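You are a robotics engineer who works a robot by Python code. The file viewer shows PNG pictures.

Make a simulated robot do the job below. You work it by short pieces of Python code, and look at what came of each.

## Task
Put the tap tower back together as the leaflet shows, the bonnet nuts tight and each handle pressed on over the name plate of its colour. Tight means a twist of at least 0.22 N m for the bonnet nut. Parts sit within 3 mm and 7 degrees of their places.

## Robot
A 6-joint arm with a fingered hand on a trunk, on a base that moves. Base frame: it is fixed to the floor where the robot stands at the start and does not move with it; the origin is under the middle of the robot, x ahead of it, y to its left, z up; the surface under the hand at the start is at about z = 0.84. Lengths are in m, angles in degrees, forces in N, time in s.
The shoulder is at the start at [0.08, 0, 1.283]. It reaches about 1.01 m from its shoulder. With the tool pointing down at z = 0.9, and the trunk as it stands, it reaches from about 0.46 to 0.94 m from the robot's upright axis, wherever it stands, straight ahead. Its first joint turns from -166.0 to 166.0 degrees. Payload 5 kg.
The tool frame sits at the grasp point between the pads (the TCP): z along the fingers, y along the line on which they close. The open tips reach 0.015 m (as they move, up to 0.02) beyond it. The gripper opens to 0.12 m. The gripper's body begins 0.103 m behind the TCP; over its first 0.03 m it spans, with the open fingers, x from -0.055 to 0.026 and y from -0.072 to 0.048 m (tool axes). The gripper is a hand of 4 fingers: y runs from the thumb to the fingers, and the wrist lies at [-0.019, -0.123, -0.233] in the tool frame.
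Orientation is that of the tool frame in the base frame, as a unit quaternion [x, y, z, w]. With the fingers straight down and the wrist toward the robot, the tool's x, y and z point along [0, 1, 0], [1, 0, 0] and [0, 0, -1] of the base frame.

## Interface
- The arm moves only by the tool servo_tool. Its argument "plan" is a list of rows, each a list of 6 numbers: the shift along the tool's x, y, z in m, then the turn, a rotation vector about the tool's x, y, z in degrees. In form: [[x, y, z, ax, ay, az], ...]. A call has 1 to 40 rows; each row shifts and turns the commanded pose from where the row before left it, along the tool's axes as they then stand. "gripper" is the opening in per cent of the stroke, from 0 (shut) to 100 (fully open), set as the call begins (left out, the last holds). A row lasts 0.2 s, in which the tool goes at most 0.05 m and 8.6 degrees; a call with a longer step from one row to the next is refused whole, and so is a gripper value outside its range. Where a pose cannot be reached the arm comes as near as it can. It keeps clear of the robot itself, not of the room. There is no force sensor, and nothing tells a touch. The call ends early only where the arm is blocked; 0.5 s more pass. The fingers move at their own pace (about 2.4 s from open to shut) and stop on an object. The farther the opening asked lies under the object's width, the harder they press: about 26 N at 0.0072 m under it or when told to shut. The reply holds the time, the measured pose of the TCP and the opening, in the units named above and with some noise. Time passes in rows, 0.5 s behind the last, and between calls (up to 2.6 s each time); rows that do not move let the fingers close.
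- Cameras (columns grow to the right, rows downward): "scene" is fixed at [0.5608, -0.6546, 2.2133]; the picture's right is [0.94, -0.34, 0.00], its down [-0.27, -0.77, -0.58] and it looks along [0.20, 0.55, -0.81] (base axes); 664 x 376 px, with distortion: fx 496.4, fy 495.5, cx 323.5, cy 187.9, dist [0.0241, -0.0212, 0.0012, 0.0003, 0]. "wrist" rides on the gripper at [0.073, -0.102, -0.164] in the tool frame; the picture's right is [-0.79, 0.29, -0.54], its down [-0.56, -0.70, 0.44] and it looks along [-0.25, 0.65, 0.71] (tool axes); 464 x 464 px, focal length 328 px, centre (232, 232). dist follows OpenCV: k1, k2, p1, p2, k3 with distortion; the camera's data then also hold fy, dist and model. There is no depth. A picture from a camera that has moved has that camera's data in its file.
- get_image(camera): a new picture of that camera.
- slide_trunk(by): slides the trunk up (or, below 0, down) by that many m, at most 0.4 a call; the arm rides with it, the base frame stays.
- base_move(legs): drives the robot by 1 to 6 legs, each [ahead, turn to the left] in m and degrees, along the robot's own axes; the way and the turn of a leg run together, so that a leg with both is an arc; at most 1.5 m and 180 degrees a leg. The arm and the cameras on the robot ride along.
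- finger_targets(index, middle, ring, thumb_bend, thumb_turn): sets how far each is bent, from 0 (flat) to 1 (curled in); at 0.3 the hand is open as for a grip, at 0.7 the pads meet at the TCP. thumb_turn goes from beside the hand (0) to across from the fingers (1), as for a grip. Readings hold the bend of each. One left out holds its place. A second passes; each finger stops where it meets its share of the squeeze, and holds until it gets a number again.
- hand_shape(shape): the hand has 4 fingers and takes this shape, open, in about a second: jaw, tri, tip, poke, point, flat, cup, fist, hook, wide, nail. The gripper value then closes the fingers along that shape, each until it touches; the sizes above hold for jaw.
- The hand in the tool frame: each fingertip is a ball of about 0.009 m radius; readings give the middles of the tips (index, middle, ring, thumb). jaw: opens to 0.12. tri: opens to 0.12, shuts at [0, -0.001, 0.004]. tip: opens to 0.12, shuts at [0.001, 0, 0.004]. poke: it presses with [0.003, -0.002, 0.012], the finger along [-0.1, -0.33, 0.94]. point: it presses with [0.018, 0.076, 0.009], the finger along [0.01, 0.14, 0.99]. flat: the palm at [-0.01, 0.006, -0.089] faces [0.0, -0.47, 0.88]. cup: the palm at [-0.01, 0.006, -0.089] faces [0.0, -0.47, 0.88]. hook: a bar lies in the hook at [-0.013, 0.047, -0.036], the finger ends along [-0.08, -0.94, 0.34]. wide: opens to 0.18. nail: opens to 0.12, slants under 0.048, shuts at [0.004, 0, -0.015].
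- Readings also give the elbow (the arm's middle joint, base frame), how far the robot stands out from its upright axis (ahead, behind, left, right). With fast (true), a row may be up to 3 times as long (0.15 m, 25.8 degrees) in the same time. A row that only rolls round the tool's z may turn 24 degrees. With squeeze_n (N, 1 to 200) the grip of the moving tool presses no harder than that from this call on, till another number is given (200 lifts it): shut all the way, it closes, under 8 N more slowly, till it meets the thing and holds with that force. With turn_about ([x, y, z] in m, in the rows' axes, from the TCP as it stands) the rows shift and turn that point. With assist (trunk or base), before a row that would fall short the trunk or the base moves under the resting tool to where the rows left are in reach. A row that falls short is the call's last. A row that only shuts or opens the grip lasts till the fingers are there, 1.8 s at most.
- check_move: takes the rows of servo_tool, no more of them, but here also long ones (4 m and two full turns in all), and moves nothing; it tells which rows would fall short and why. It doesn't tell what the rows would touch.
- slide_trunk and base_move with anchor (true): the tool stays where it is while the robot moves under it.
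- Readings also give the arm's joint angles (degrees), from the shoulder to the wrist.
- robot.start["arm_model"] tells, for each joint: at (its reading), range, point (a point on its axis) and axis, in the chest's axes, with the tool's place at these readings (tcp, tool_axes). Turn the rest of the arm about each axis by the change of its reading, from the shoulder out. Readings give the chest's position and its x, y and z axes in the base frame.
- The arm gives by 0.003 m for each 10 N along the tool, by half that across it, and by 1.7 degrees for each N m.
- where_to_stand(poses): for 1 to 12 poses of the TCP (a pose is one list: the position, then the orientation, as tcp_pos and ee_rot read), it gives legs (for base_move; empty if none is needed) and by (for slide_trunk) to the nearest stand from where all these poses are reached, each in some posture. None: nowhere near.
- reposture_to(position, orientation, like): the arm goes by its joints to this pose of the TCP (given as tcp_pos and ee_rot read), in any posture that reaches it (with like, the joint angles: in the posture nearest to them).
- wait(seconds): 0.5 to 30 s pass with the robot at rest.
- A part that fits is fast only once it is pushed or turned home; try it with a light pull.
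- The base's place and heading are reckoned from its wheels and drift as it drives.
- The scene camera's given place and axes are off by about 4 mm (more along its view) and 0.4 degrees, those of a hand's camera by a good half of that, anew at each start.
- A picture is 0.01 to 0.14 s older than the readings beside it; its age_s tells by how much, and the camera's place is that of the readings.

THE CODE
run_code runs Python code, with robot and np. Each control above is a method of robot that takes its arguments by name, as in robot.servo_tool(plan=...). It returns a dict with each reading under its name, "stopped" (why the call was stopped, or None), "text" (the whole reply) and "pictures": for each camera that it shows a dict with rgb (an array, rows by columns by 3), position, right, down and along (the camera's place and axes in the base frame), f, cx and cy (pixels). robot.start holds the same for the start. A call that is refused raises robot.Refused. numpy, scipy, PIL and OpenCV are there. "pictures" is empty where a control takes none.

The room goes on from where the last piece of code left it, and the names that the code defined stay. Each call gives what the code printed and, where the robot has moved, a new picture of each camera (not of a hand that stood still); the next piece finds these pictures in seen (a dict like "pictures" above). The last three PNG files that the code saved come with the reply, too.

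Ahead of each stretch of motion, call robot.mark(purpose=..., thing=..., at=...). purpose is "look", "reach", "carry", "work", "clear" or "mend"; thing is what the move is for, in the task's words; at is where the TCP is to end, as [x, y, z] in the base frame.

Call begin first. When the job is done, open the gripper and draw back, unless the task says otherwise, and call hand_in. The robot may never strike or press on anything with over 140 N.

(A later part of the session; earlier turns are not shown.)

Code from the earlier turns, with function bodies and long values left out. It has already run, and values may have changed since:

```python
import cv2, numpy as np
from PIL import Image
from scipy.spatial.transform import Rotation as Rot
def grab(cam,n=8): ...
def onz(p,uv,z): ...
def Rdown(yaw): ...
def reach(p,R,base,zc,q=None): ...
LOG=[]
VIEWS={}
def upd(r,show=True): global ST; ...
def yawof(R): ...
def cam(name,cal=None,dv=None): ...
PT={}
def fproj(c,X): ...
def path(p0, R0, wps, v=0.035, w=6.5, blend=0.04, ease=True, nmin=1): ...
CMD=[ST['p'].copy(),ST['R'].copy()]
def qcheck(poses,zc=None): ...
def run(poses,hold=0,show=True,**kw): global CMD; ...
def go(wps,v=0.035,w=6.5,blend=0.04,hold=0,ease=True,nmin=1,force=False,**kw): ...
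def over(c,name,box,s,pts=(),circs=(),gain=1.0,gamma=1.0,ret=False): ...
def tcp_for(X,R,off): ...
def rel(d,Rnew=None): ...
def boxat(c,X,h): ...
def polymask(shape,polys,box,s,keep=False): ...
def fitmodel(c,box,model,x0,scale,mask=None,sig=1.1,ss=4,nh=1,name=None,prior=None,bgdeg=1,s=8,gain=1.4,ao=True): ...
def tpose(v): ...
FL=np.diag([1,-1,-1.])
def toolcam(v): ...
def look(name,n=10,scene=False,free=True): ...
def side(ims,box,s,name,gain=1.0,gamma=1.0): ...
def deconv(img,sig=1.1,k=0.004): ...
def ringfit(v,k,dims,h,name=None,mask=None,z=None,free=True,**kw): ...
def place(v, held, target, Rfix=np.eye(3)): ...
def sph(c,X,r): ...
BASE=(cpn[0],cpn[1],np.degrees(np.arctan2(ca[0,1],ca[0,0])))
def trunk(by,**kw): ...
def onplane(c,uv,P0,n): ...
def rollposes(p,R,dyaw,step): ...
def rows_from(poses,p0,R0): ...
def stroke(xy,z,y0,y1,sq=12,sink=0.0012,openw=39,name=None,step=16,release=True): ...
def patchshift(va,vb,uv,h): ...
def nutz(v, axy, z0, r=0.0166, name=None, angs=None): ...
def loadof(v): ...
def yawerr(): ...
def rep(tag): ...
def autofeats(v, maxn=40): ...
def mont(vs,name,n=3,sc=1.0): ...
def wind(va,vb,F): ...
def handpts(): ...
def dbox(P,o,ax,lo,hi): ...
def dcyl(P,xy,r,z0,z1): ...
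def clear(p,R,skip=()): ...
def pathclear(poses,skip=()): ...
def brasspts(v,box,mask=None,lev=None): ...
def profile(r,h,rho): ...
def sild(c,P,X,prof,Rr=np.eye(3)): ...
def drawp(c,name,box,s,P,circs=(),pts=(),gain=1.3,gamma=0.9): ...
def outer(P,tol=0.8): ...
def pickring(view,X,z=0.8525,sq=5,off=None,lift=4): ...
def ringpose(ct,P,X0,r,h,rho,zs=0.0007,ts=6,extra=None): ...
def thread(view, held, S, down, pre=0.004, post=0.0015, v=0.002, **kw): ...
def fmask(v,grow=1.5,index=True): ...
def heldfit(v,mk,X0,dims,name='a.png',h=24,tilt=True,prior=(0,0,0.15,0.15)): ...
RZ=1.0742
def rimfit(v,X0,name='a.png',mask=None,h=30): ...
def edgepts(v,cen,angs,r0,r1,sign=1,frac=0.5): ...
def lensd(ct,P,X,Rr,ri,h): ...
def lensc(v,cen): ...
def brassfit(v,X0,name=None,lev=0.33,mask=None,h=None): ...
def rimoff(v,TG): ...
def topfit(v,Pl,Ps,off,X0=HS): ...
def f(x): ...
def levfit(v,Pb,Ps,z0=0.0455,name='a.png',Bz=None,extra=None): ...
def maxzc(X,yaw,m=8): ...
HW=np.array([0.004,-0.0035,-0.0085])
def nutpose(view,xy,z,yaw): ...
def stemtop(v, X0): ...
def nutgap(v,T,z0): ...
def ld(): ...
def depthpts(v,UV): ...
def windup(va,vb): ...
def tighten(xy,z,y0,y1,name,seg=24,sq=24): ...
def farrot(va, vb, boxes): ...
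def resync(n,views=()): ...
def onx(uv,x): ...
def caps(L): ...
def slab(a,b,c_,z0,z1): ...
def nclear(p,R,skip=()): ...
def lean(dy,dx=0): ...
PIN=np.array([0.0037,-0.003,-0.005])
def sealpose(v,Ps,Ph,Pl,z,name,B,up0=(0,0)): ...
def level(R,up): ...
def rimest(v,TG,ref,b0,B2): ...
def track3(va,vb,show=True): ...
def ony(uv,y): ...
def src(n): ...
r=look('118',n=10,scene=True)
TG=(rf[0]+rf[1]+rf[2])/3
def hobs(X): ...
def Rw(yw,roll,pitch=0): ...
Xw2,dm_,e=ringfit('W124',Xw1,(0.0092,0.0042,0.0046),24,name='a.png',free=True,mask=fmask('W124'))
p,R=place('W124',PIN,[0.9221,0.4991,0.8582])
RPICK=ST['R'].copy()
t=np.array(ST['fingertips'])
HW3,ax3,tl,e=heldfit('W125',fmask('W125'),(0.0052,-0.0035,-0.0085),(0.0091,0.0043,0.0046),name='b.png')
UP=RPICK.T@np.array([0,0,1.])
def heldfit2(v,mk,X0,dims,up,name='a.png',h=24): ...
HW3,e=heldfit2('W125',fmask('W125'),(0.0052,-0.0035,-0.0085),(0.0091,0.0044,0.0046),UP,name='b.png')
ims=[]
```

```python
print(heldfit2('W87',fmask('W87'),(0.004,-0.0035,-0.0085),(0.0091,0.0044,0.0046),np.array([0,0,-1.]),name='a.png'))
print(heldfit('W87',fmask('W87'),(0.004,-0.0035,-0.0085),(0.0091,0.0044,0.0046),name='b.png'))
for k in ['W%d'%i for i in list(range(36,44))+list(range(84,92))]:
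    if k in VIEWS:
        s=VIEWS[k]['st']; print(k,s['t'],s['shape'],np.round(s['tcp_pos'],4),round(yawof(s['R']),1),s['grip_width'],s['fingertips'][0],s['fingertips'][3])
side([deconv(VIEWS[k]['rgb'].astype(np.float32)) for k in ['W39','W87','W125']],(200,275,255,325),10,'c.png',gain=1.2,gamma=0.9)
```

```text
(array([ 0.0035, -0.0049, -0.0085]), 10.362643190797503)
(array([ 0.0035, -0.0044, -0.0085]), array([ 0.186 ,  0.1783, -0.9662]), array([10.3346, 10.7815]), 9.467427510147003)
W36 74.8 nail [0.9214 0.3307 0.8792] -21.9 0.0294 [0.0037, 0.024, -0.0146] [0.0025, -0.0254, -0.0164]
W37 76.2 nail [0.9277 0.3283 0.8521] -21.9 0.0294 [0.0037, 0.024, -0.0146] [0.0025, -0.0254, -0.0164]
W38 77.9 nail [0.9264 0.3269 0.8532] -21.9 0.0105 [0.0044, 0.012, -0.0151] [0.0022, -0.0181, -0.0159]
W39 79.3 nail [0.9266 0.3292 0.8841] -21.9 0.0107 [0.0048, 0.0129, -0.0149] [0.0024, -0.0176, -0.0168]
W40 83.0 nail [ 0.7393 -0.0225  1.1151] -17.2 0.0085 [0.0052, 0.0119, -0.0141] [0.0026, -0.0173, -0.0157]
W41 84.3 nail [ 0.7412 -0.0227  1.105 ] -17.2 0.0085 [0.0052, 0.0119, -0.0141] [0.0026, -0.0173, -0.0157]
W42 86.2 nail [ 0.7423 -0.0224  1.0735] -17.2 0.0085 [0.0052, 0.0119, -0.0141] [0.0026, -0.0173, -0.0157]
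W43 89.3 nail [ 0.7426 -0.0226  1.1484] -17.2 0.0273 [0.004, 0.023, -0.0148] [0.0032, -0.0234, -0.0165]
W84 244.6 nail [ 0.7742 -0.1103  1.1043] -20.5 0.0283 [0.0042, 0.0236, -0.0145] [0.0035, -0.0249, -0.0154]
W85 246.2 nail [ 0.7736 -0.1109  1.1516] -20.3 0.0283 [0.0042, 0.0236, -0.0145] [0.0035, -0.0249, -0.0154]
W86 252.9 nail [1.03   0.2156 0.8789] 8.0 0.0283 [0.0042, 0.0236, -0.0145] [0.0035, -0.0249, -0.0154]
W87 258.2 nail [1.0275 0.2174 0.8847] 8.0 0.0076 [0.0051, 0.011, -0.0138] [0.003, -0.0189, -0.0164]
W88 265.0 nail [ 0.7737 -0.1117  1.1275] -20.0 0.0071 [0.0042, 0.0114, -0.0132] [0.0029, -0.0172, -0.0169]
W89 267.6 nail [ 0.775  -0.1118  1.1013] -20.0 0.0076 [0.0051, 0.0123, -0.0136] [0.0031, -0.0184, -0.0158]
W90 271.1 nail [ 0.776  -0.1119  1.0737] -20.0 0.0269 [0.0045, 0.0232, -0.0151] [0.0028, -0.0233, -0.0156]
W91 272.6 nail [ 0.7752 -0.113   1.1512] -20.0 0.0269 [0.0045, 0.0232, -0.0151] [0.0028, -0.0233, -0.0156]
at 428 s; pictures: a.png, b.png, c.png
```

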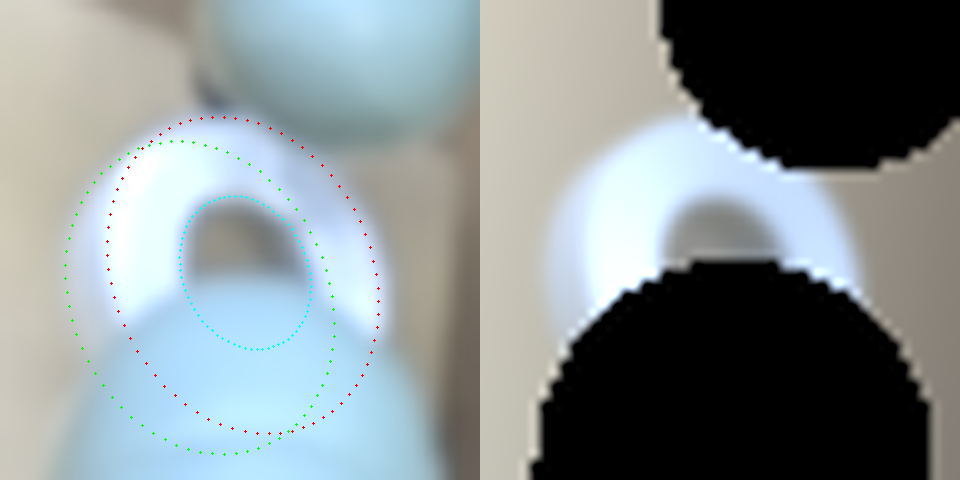

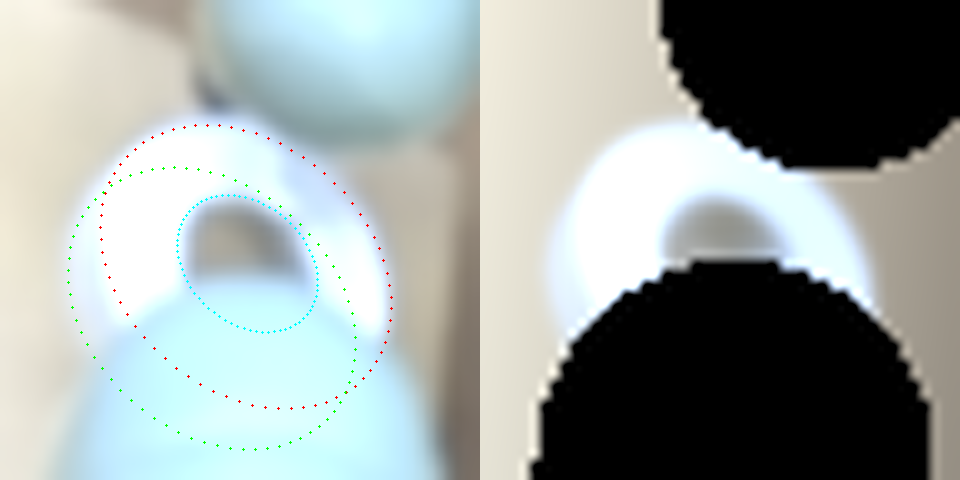

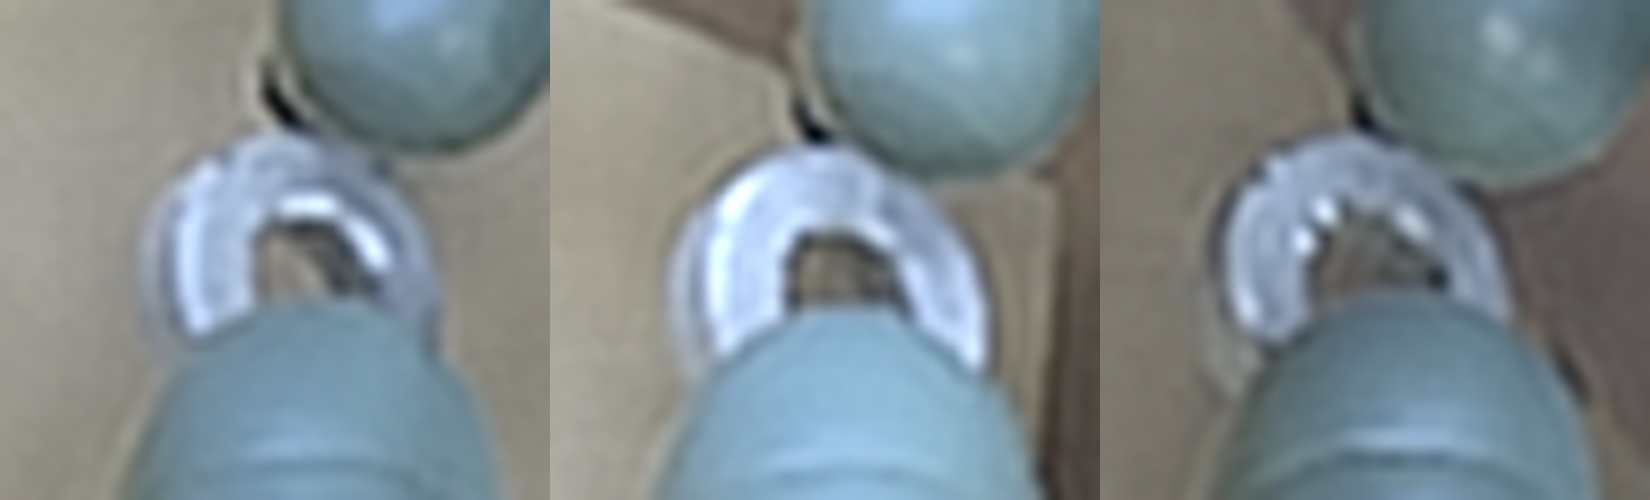

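```python
HW3=np.array([0.0052,-0.0042,-0.008]); HW3b=HW3-UP*0.0046
trunk(0.108)
R=level(Rdown(-25),UP); ST3=np.r_[TG[:2],RZ+0.039]; tgt=tcp_for(ST3+[0,0,0.018],R,HW3b)
wps=[(np.array([0.91,0.44,1.06]),level(Rdown(38),UP)),(np.array([0.86,0.16,1.15]),level(Rdown(8),UP)),(np.array([tgt[0]+0.004,tgt[1]+0.04,1.15]),level(Rdown(-22),UP)),(tgt,R)]
ps=path(*CMD,wps,0.04,7,0.06)
print(len(ps),qcheck(ps)[0].min(),min([nclear(p,R_,skip=('stem3',)) for p,R_ in ps],key=lambda a:a[1]),min([nclear(p,R_) for p,R_ in ps],key=lambda a:a[1]))
assert qcheck(ps)[0].min()>5
run(ps)
look('126',n=16)
c=cam('W126'); p,R=tpose('W126')
over(dict(c,rgb=deconv(c['rgb'].astype(np.float32))),'a.png',(150,270,255,365),10,gain=1.1,gamma=0.9,circs=[(TG,0.0129),(ST3,0.004),(p+R@HW3,0.0091),(p+R@HW3,0.0044)])
```

```text
t 429.6 stop None tcp [0.9276 0.499  0.9928] yaw 44.8 z [-0.0491  0.0485 -0.9976] w 0.0013 q [19.3, 50.6, 0.0, 40.8, 20.7, -59.9, -29.2] zc 1.4825
  meas-cmd [ 0.8  0.1 -0.2]
21 14 ('stem2', np.float64(46.6)) ('stem3', np.float64(24.0))
t 434.2 stop None tcp [ 0.8082 -0.2     1.1285] yaw -24.9 z [ 0.0312  0.0626 -0.9976] w 0.0 q [75.5, 37.2, 0.0, 90.6, 10.1, -91.8, -6.6] zc 1.4826
  rows 21 meas-cmd mm [-1.7  0.9  1. ] deg [-0.01 -0.15  0.15] tips [0.006, 0.0058, -0.0154] [0.0031, -0.0092, -0.0173]
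  look 126 fused-cmd [-0.7  0.3  0.2] cam-tcp [ 0.2 -0.7 -1.1]
at 434 s; pictures: scene, wrist, a.png
```

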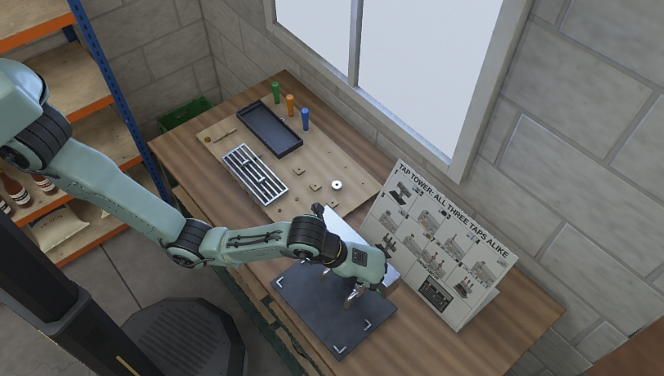

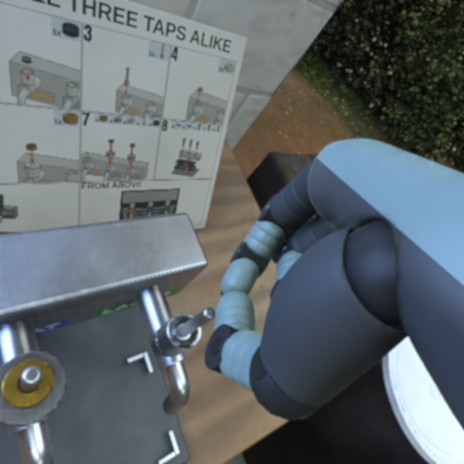

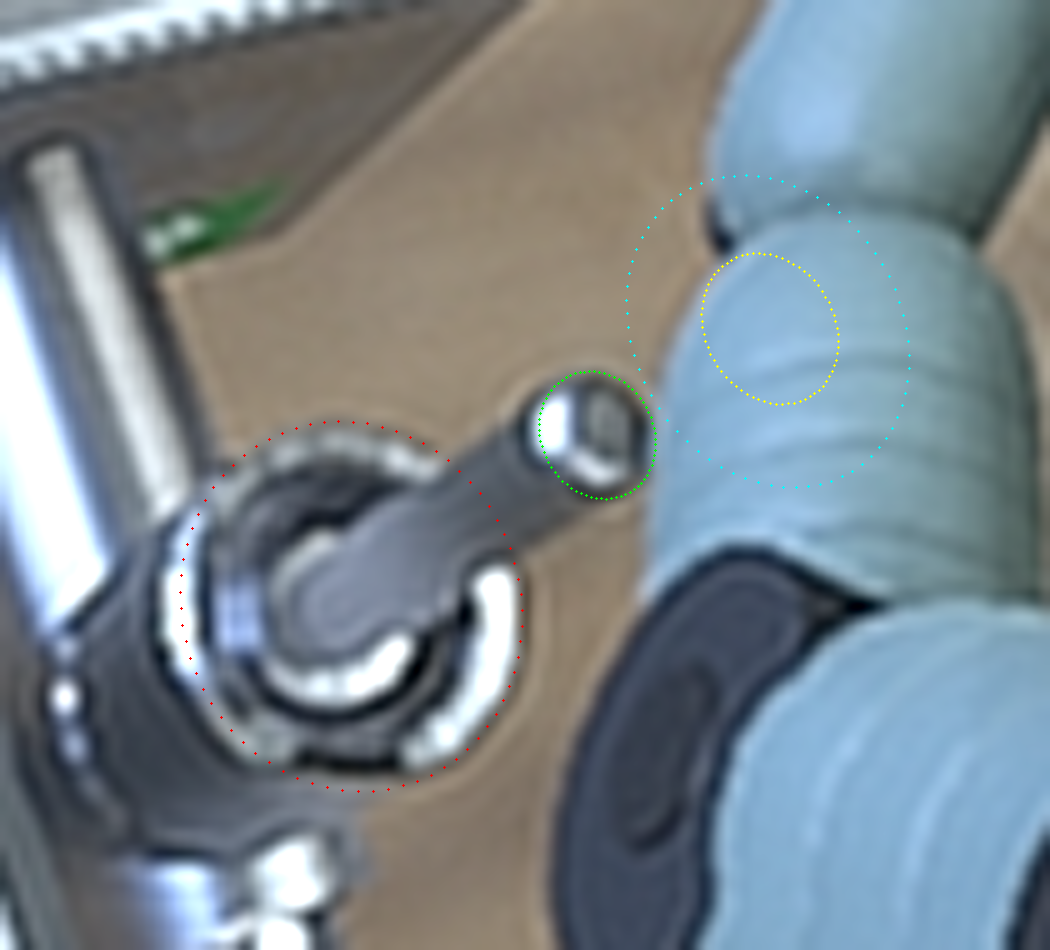

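```python
S=grab('scene',24); S['st']=ST; VIEWS['S126']=S
A=VIEWS['S122']['rgb'].astype(np.float32); Bn=S['rgb'].astype(np.float32)
side([A,Bn],(225,70,345,190),6,'a.png',gain=1.3,gamma=0.9)
g=Bn.mean()/A.mean(); d=np.abs(Bn-A*g).mean(2)
Image.fromarray(np.clip(d*6,0,255).astype(np.uint8)).resize((1328,752),Image.NEAREST).save('b.png')
for s in LOG[-4:]: print(s['t'],s['grip_width'],s['fingertips'][0],s['fingertips'][3])
```

```text
426.3 0.0081 [0.0041, 0.0123, -0.0141] [0.0031, -0.0188, -0.0165]
427.7 0.0072 [0.0041, 0.0123, -0.0141] [0.0031, -0.0188, -0.0165]
429.6 0.0013 [0.006, 0.0058, -0.0154] [0.0037, -0.0124, -0.0172]
434.2 0.0 [0.006, 0.0058, -0.0154] [0.0031, -0.0092, -0.0173]
at 434 s; pictures: a.png, b.png
```

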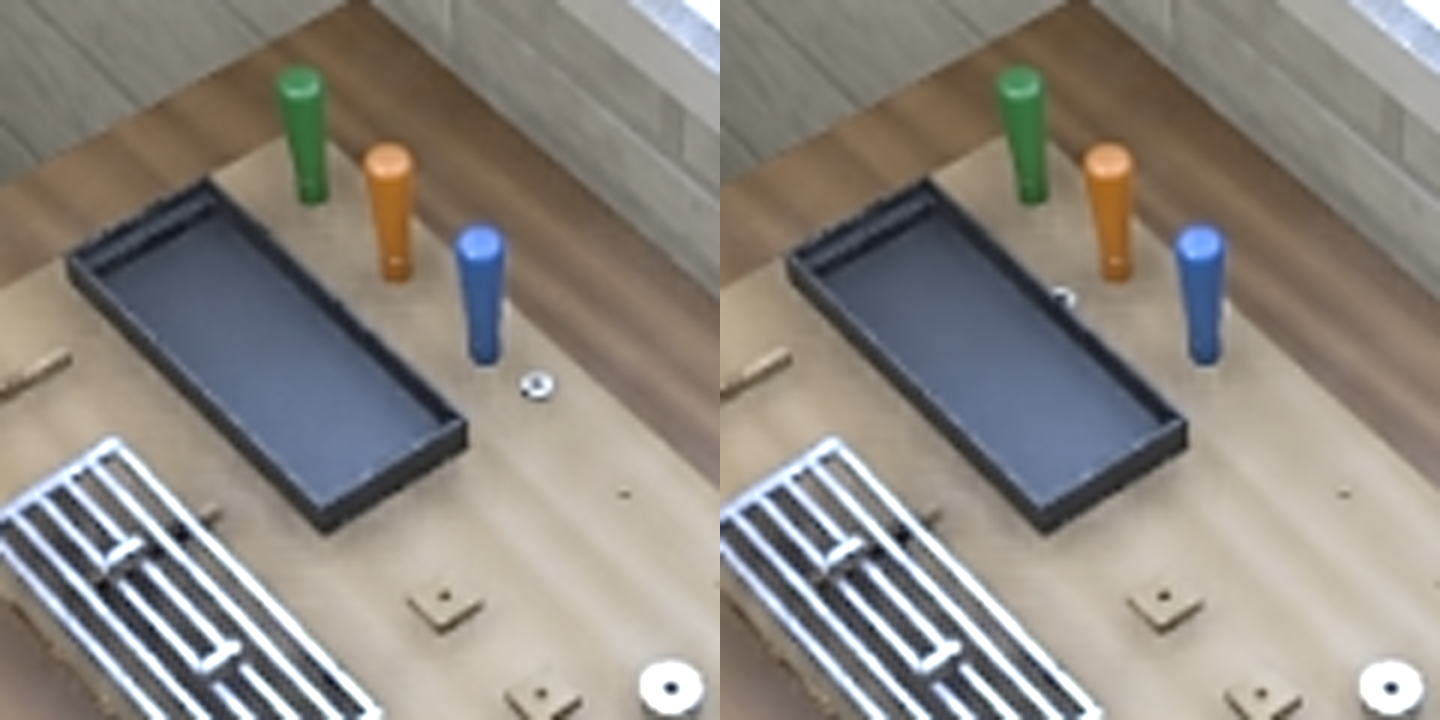

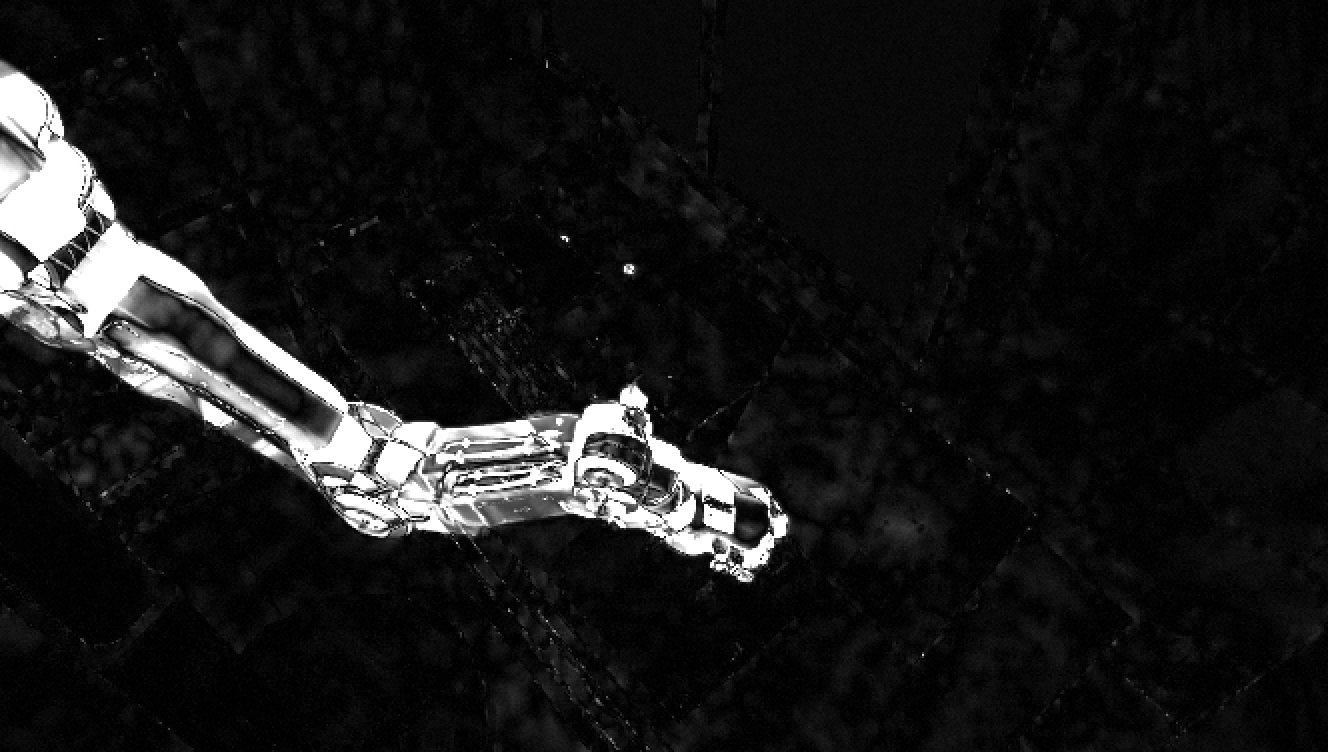

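```python
s=cam('S126'); Bx=(270,108,294,132)
im=deconv(s['rgb'].astype(np.float32),sig=0.7,k=0.02)
X0=onz(s,[[281.9,119.3]],0.8614)[0]; print(X0)
a0=over(dict(s,rgb=im),None,Bx,30,circs=[(X0,0.0091)],gain=1.4,ret=True)
s2=cam('S122'); a1=over(dict(s2,rgb=deconv(s2['rgb'].astype(np.float32),sig=0.7,k=0.02)),None,(302,122,326,146),30,circs=[(Xw2,0.0091)],gain=1.4,ret=True)
Image.fromarray(np.hstack([a0,a1])).save('a.png')
tu=(PT['trBL']-PT['trBR']); tu[2]=0; tu/=np.linalg.norm(tu); tn=np.array([tu[1],-tu[0],0])
print('tu',tu,'tn',tn)
for k,X in (('washer',X0),('o',PT['otop']),('b',PT['btop']),('g',PT['gtop'])): print(k,((X-PT['trBR'])@tu).round(4),((X-PT['trBR'])@tn).round(4))
```

```text
[0.8332 0.6093 0.8614]
tu [-0.3392  0.9407  0.    ] tn [0.9407 0.3392 0.    ]
washer 0.1435 0.0135
o 0.1428 0.0554
b 0.0542 0.0558
g 0.2323 0.0553
at 434 s; pictures: a.png
```

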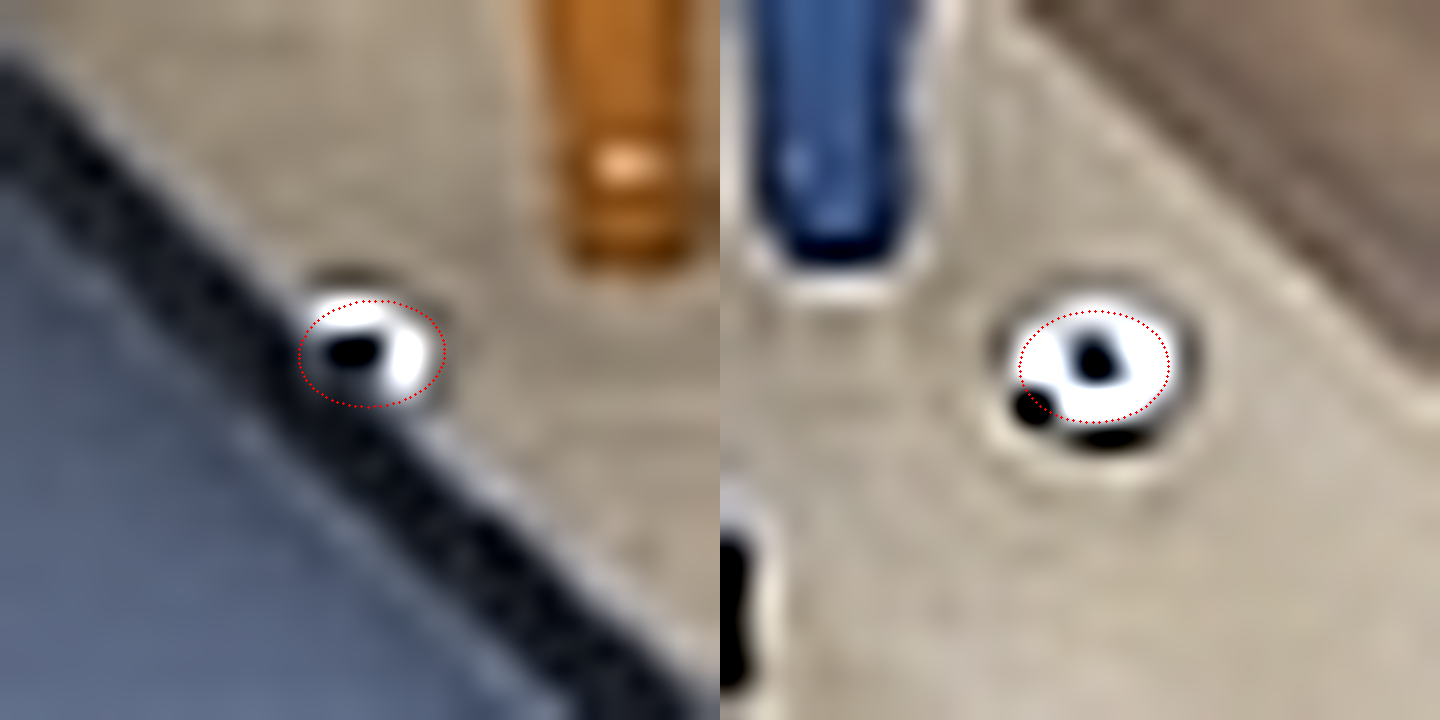

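```python
XD=onz(s,[[281.5,119.3]],0.8614)[0]
PNT=np.array([0.018,0.0747,0.0])   # middle of the index tip in shape point
def TR(t,n,z): return np.r_[(PT['trBR']+tu*t+tn*n)[:2],z]
for yw in (-15,-5,5,20):
  for pi in (-8,8):
    R=Rw(yw,0,pi); print(yw,pi,'finger',(R@np.array([0.01,0.14,0.99])).round(2),[[int(reach(tcp_for(X,R,PNT),R,BASE,zc)[0]) for zc in (1.483,1.45,1.42)] for X in (TR(0.143,0.013,0.99),TR(0.143,0.013,0.867),TR(0,0.017,0.867),TR(-0.045,0,0.867))])
for n_ in (0.017,0,-0.02):
    X=TR(-0.045,n_,0.8525); print(X.round(3),[[int(reach(X,Rdown(yw),BASE,zc)[0]) for zc in (1.483,1.45,1.42)] for yw in (10,20,30)],[nclear(X,Rdown(yw)) for yw in (10,20,30)])
over(cam('W118'),'a.png',(0,100,300,400),3,pts=[TR(-0.045,n_,0.857) for n_ in (0.017,0,-0.02)],gain=1.2)
```

```text
-15 -8 finger [ 0.27 -0.06 -0.96] [[33, 30, 26], [34, 45, 41], [53, 48, 44], [53, 48, 44]]
-15 8 finger [ 0.    0.01 -1.  ] [[25, 21, 17], [37, 39, 34], [43, 37, 33], [41, 36, 31]]
-5 -8 finger [ 0.28 -0.01 -0.96] [[38, 34, 30], [49, 50, 46], [59, 54, 49], [59, 54, 50]]
-5 8 finger [ 0.    0.01 -1.  ] [[27, 23, 19], [46, 40, 36], [45, 40, 35], [44, 39, 34]]
5 -8 finger [ 0.27  0.03 -0.96] [[43, 38, 35], [57, 55, 51], [64, 59, 54], [64, 59, 54]]
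5 8 finger [-0.    0.01 -1.  ] [[29, 25, 21], [48, 43, 38], [47, 42, 37], [46, 41, 36]]
20 -8 finger [ 0.26  0.1  -0.96] [[49, 44, 40], [63, 63, 58], [69, 63, 59], [68, 62, 57]]
20 8 finger [-0.    0.01 -1.  ] [[32, 27, 23], [51, 46, 41], [50, 44, 39], [48, 42, 38]]
[0.9   0.433 0.852] [[40, 49, 55], [40, 49, 55], [37, 47, 53]] [('tray', np.float64(20.3)), ('tray', np.float64(29.6)), ('tray', np.float64(35.9))]
[0.884 0.427 0.852] [[48, 55, 55], [47, 55, 56], [45, 53, 56]] [('tray', np.float64(20.5)), ('tray', np.float64(29.8)), ('tray', np.float64(34.8))]
[0.866 0.421 0.852] [[55, 58, 53], [54, 59, 54], [53, 59, 54]] [('tray', np.float64(20.8)), ('tray', np.float64(30.1)), ('tray', np.float64(26.3))]
at 434 s; pictures: a.png
```

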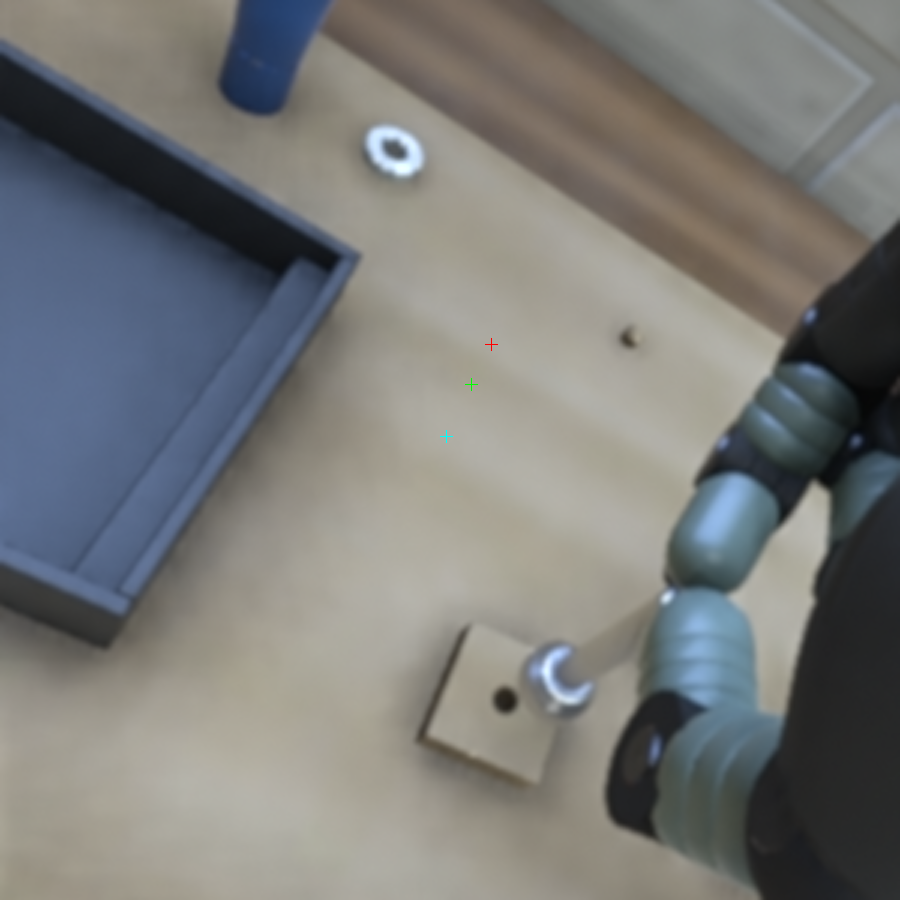

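```python
RP=Rw(-8,0,8); ph=tcp_for(np.r_[XD[:2],0.975],RP,PNT)
wps=[(np.array([0.805,-0.16,1.155]),Rdown(-22)),(np.array([0.79,0.15,1.15]),Rw(-14,0,3)),(np.array([0.765,0.52,1.04]),Rw(-9,0,7)),(ph,RP)]
ps=path(*CMD,wps,0.045,7,0.08)
print(len(ps),qcheck(ps)[0].min(),min([nclear(p,R_) for p,R_ in ps[2:]],key=lambda a:a[1]),ph)
assert qcheck(ps)[0].min()>5
robot.mark(purpose='mend',thing='white washer',at=[float(x) for x in tcp_for(np.r_[XD[:2],0.868],RP,PNT)])
run(ps,gripper=24,squeeze_n=200)
r=upd(robot.hand_shape(shape='point')); print(r['fingertips'],r['bend'])
look('127',n=14,scene=True)
c=cam('W127')
over(c,'a.png',(100,120,340,340),4,circs=[(XD,0.0091),(PT['otop'],0.014),(PT['btop'],0.014)],pts=[TR(t_,0,0.883) for t_ in (0,0.05,0.1,0.15,0.2)],gain=1.3)
```

```text
21 5 ('stem2', np.float64(47.2)) [0.756  0.6023 0.9854]
Traceback (most recent call last):
  File "code210", line 5, in <module>
    assert qcheck(ps)[0].min()>5
           ^^^^^^^^^^^^^^^^^^^^^
AssertionError
at 434 s; pictures: none, as the robot has not moved
```

```python
wps=[(np.array([0.812,-0.16,1.152]),Rdown(-22)),(np.array([0.83,0.12,1.145]),Rw(-10,0,0)),(np.array([0.775,0.50,1.035]),Rw(-8,0,5)),(ph,RP)]
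ps=path(*CMD,wps,0.045,7,0.08)
print(len(ps),qcheck(ps)[0],min([nclear(p,R_) for p,R_ in ps[2:]],key=lambda a:a[1]),ph)
assert qcheck(ps)[0].min()>5
robot.mark(purpose='mend',thing='white washer',at=[float(x) for x in tcp_for(np.r_[XD[:2],0.868],RP,PNT)])
run(ps,gripper=24,squeeze_n=200)
r=upd(robot.hand_shape(shape='point')); print(r['fingertips'],r['bend'])
look('127',n=14,scene=True)
c=cam('W127')
over(c,'a.png',(100,120,340,340),4,circs=[(XD,0.0091),(PT['otop'],0.014),(PT['btop'],0.014)],pts=[TR(t_,0,0.883) for t_ in (0,0.05,0.1,0.15,0.2)],gain=1.3)
```

```text
21 [22 19 17 15 14 13 13 13 13 13 14 14 15 16 17 19 20 23 25 28 29] ('stem2', np.float64(45.5)) [0.756  0.6023 0.9854]
t 439.0 stop None tcp [0.7538 0.5994 0.9854] yaw -7.7 z [-0.1432  0.0153 -0.9896] w 0.028 q [-5.8, 38.0, 0.0, 66.7, -22.7, -86.6, 50.2] zc 1.4824
  rows 21 meas-cmd mm [-2.2 -2.9  0. ] deg [-0.19  0.31  0.29] tips [0.0044, 0.024, -0.0138] [0.0029, -0.0239, -0.0166]
t 440.6 stop None tcp [0.7547 0.6003 0.9852] yaw -7.9 z [-0.1378  0.0123 -0.9904] w 0.0 q [-5.8, 38.0, 0.0, 66.6, -22.9, -86.5, 50.4] zc 1.4824
[[0.0173, 0.0778, -0.0005], [-0.0132, -0.0093, -0.0613], [-0.0327, -0.0129, -0.0691], [0.0224, 0.0398, -0.0326]] [0.27, 0.96, 0.97, 0.96, 0.57]
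  look 127 fused-cmd [-0.3 -0.8 -0.1] cam-tcp [ 1.1  0.5 -0.4]
at 441 s; pictures: scene, wrist, a.png
```

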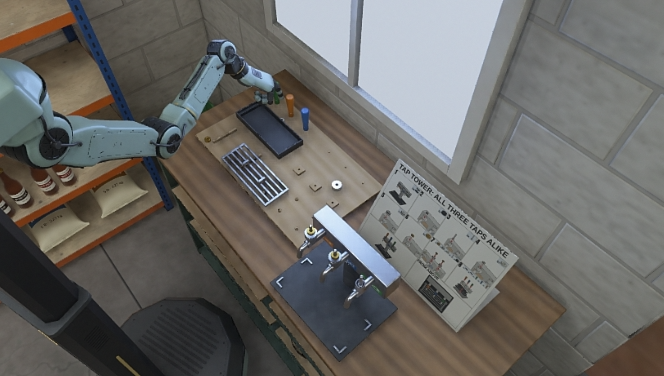

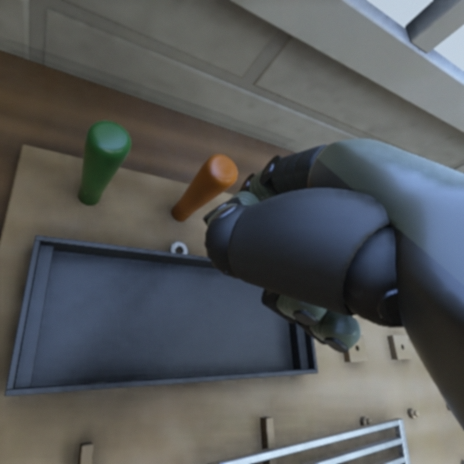

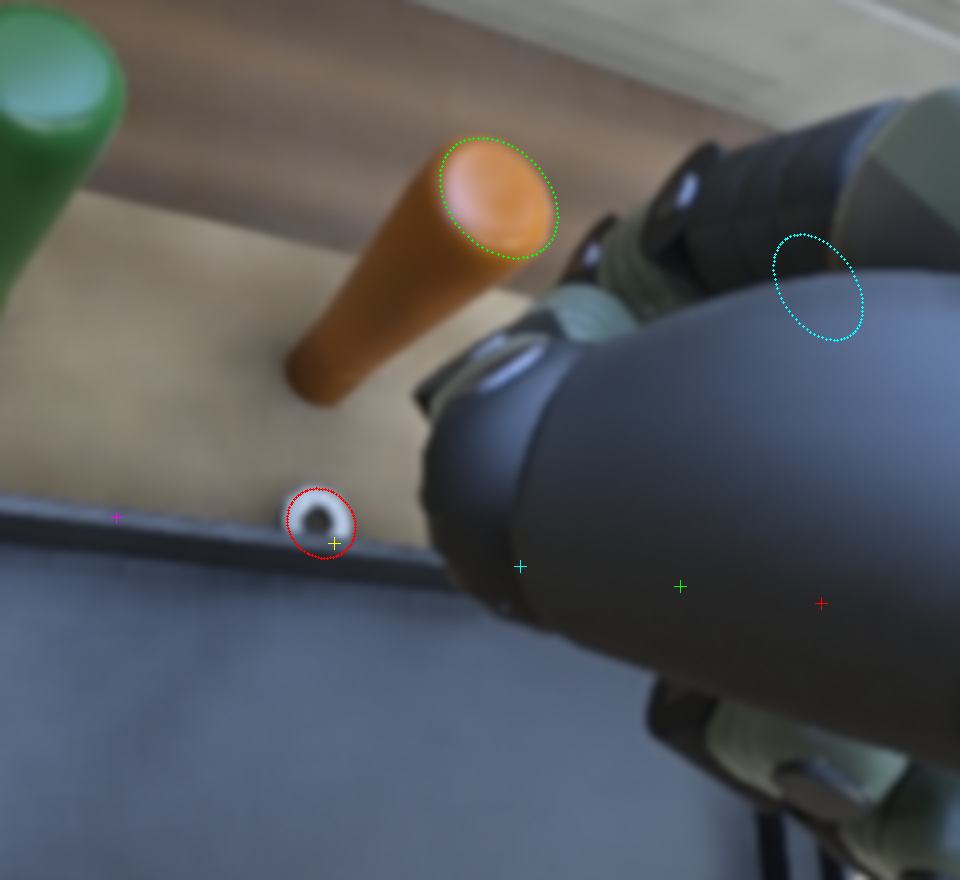

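```python
c=cam('W127'); e_=fproj(c,np.array([TR(0.25,0.0015,0.883),TR(0.05,0.0015,0.883)]))
mk=polymask([[tuple(e_[0]),tuple(e_[1]),(e_[1][0],330),(e_[0][0],330)]]) if False else None
m=np.zeros((464,464),np.uint8); cv2.fillPoly(m,[np.round([e_[0],e_[1],(e_[1][0],330),(e_[0][0],330)]).astype(np.int32)],1)
XD1,dm_,e=ringfit('W127',XD,(0.0091,0.0044,0.0046),16,name='a.png',free=False,mask=m==0); print(XD1,XD,e,((XD1-PT['trBR'])@tu).round(4),((XD1-PT['trBR'])@tn).round(4))
# tray's back edge as seen in this view
B=(20,225,220,275); over(dict(c,rgb=deconv(c['rgb'].astype(np.float32))),'b.png',B,7,pts=[TR(t_,0,0.883) for t_ in (0.13,0.15,0.2,0.24,0.2675)],gain=1.4)
```

```text
[0.8314 0.6107 0.8614] [0.8317 0.6098 0.8614] 3.549462129315056 0.1455 0.0124
at 441 s; pictures: a.png, b.png
```

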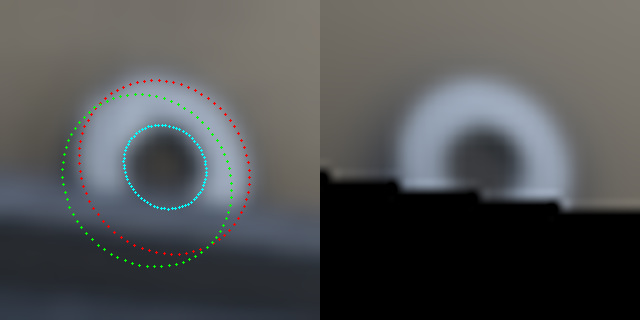

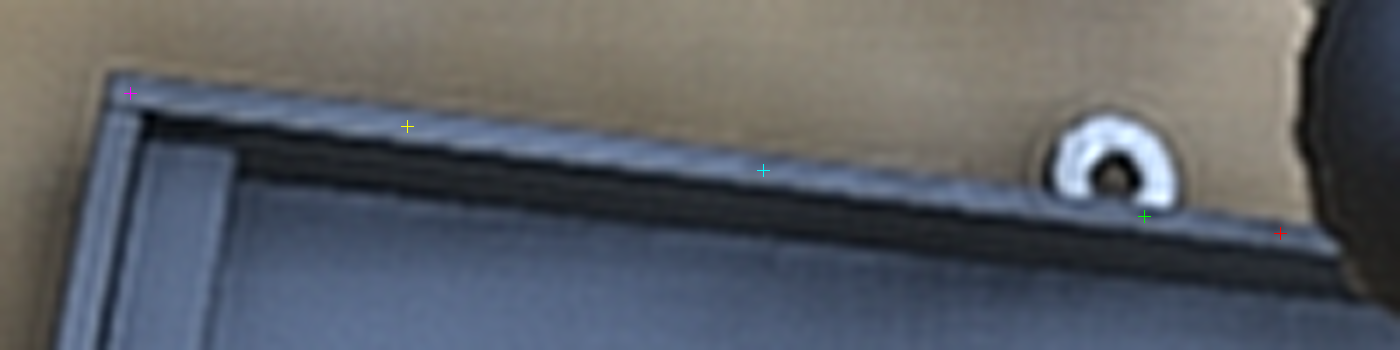

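```python
PNT=np.array(ST['fingertips'][0])
p,R=place('W127',PNT,np.r_[(XD1+tn*0.0018)[:2],0.8676])
go([(p+tn*0.003+[0,0,0.035],R),(p+tn*0.0005+[0,0,0.007],R)],v=0.02,blend=0.01) if False else None
ps=path(*CMD,[(p+tn*0.003+[0,0,0.04],R),(p+tn*0.0005+[0,0,0.010],R)],0.02,6,0.01)
ps=ps[:-1]+path(*ps[-2],[(p,R)],0.004,6,0.002,ease=False)
assert qcheck(ps)[0].min()>5
run(ps)
look('128',n=10,scene=True,free=False)
print('tip',ST['p']+ST['R']@np.array(ST['fingertips'][0]),ST['bend'])
side([VIEWS['S127']['rgb'],VIEWS['S128']['rgb']],(225,70,345,190),6,'a.png',gain=1.3,gamma=0.9)
```

```text
t 443.1 stop None tcp [0.7555 0.605  0.8784] yaw -7.8 z [-0.1332  0.0162 -0.991 ] w 0.0 q [-6.2, 39.2, 0.0, 46.3, -24.9, -68.9, 58.6] zc 1.4824
  rows 11 meas-cmd mm [ 0.8 -0.7  0.3] deg [-0.15 -0.26  0.19] tips [0.0182, 0.076, 0.0004] [0.022, 0.0368, -0.0308]
  look 128 fused-cmd [ 0.9 -0.1  0.3] cam-tcp [ 0.2  1.1 -0.1]
tip [0.8325 0.6128 0.8678] [0.27, 1.0, 1.0, 1.0, 0.87]
at 444 s; pictures: scene, wrist, a.png
```

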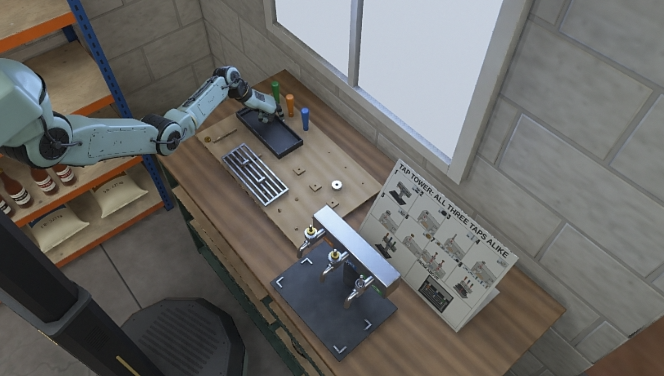

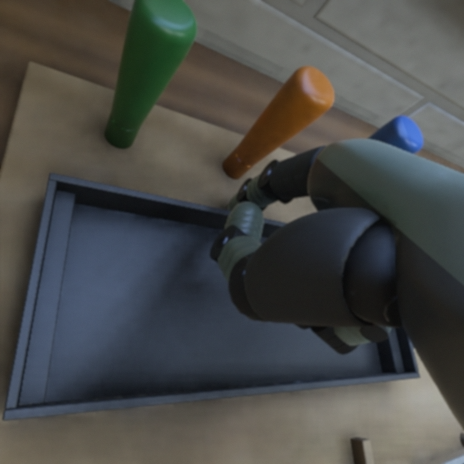

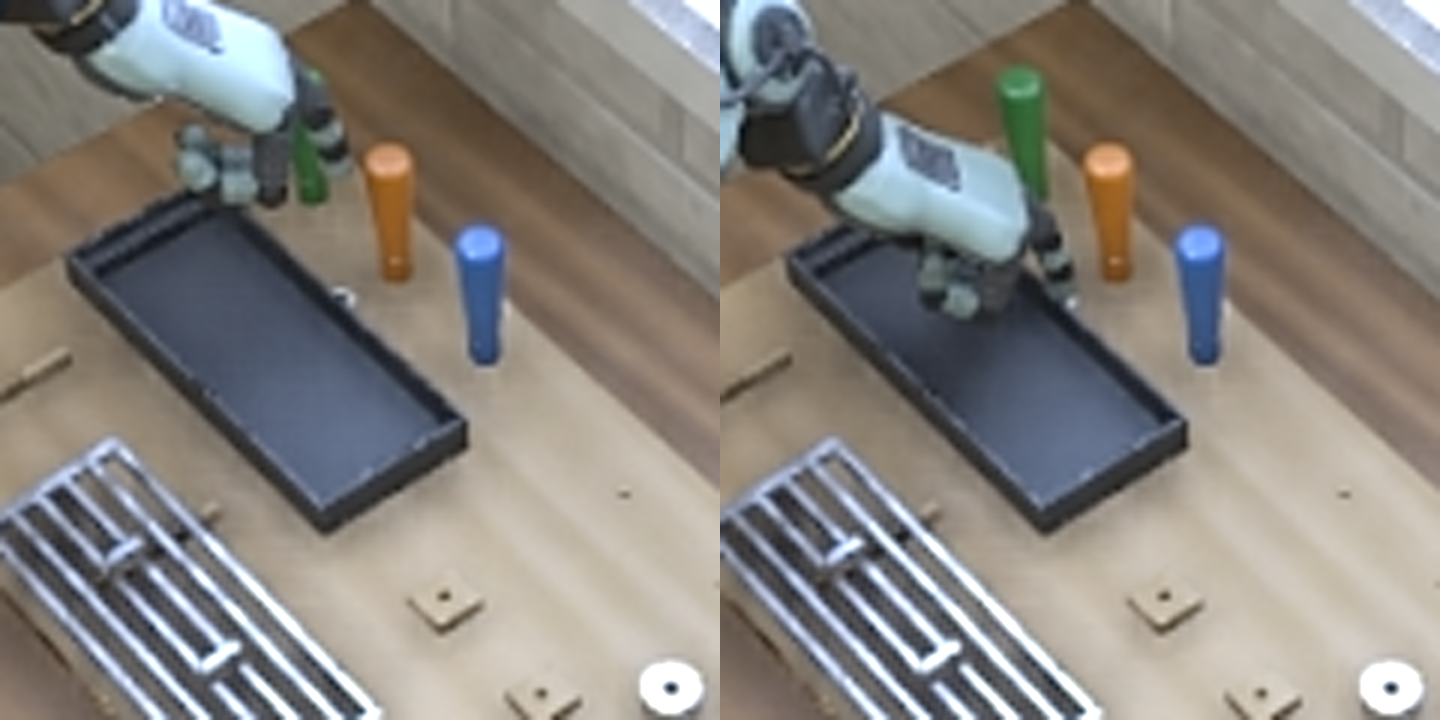

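```python
p0=CMD[0].copy()
go([(p0+[0,0,-0.0016],RP),(p0+[0,0,-0.0016]+tn*0.003-tu*0.008,RP),(p0+[0,0,-0.0016]+tn*0.004-tu*0.035,RP)],v=0.006,blend=0.001)
look('129',n=6,scene=True,free=False)
print('tip',ST['p']+ST['R']@np.array(ST['fingertips'][0]),ST['bend'])
S=grab('scene',16); S['st']=ST; VIEWS['S129']=S
side([VIEWS['S128']['rgb'],VIEWS['S129']['rgb']],(265,100,315,150),14,'a.png',gain=1.5,gamma=0.9)
```

```text
t 445.8 stop None tcp [0.7715 0.5753 0.8787] yaw -7.8 z [-0.1276  0.0158 -0.9917] w 0.0 q [-3.1, 36.5, 0.0, 51.2, -23.8, -69.4, 54.7] zc 1.4824
  rows 9 meas-cmd mm [1.2 1.2 2.2] deg [-0.18 -0.59  0.21] tips [0.0172, 0.0749, -0.0008] [0.022, 0.0368, -0.0308]
  look 129 fused-cmd [1.6 1.2 2.1] cam-tcp [ 0.8 -0.1 -0.3]
tip [0.8475 0.5822 0.8698] [0.28, 1.0, 1.0, 1.0, 0.87]
at 446 s; pictures: scene, wrist, a.png
```

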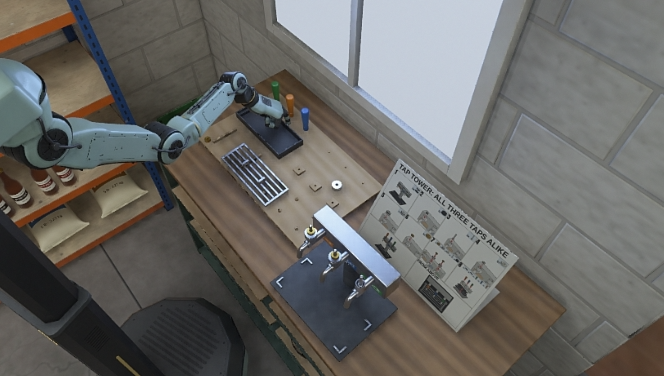

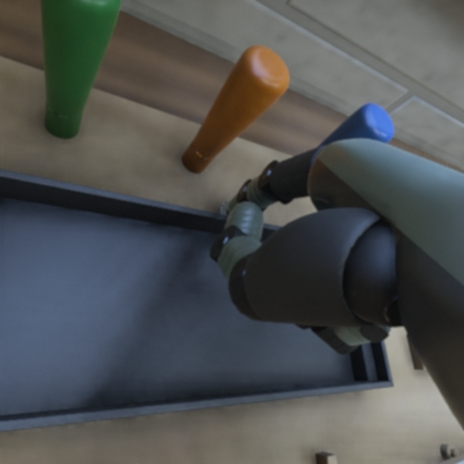

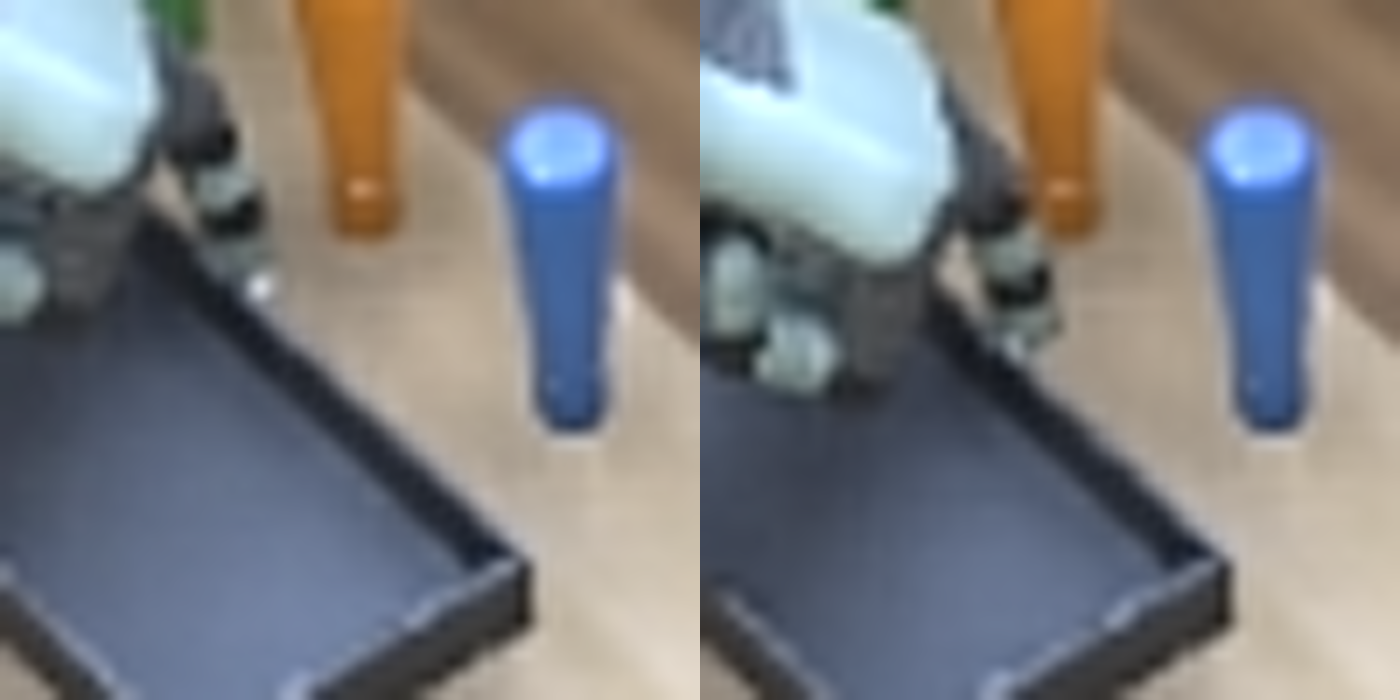

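```python
Wb=grab('wrist',20); c=dict(cam('W129'),rgb=deconv(Wb['rgb'].astype(np.float32)))
p,R=tpose('W129'); tip=p+R@np.array(ST['fingertips'][0]); print(tip)
a0=over(c,None,(190,170,270,240),9,circs=[(np.r_[tip[:2],0.8614],0.0091),sph(c,tip,0.009)],gain=1.8,ret=True)
c=dict(cam('W128'),rgb=deconv(VIEWS['W128']['rgb'].astype(np.float32)))
a1=over(c,None,(190,170,270,240),9,circs=[(XD1,0.0091)],gain=1.8,ret=True)
Image.fromarray(np.hstack([a1,a0])).save('a.png')
s=cam('S129'); s=dict(s,rgb=deconv(s['rgb'].astype(np.float32),sig=0.7,k=0.02))
over(s,'b.png',(275,110,300,135),30,circs=[(np.r_[tip[:2],0.8614],0.0091),sph(s,tip,0.009)],gain=1.5)
```

```text
[0.8479 0.5822 0.8697]
at 446 s; pictures: a.png, b.png
```

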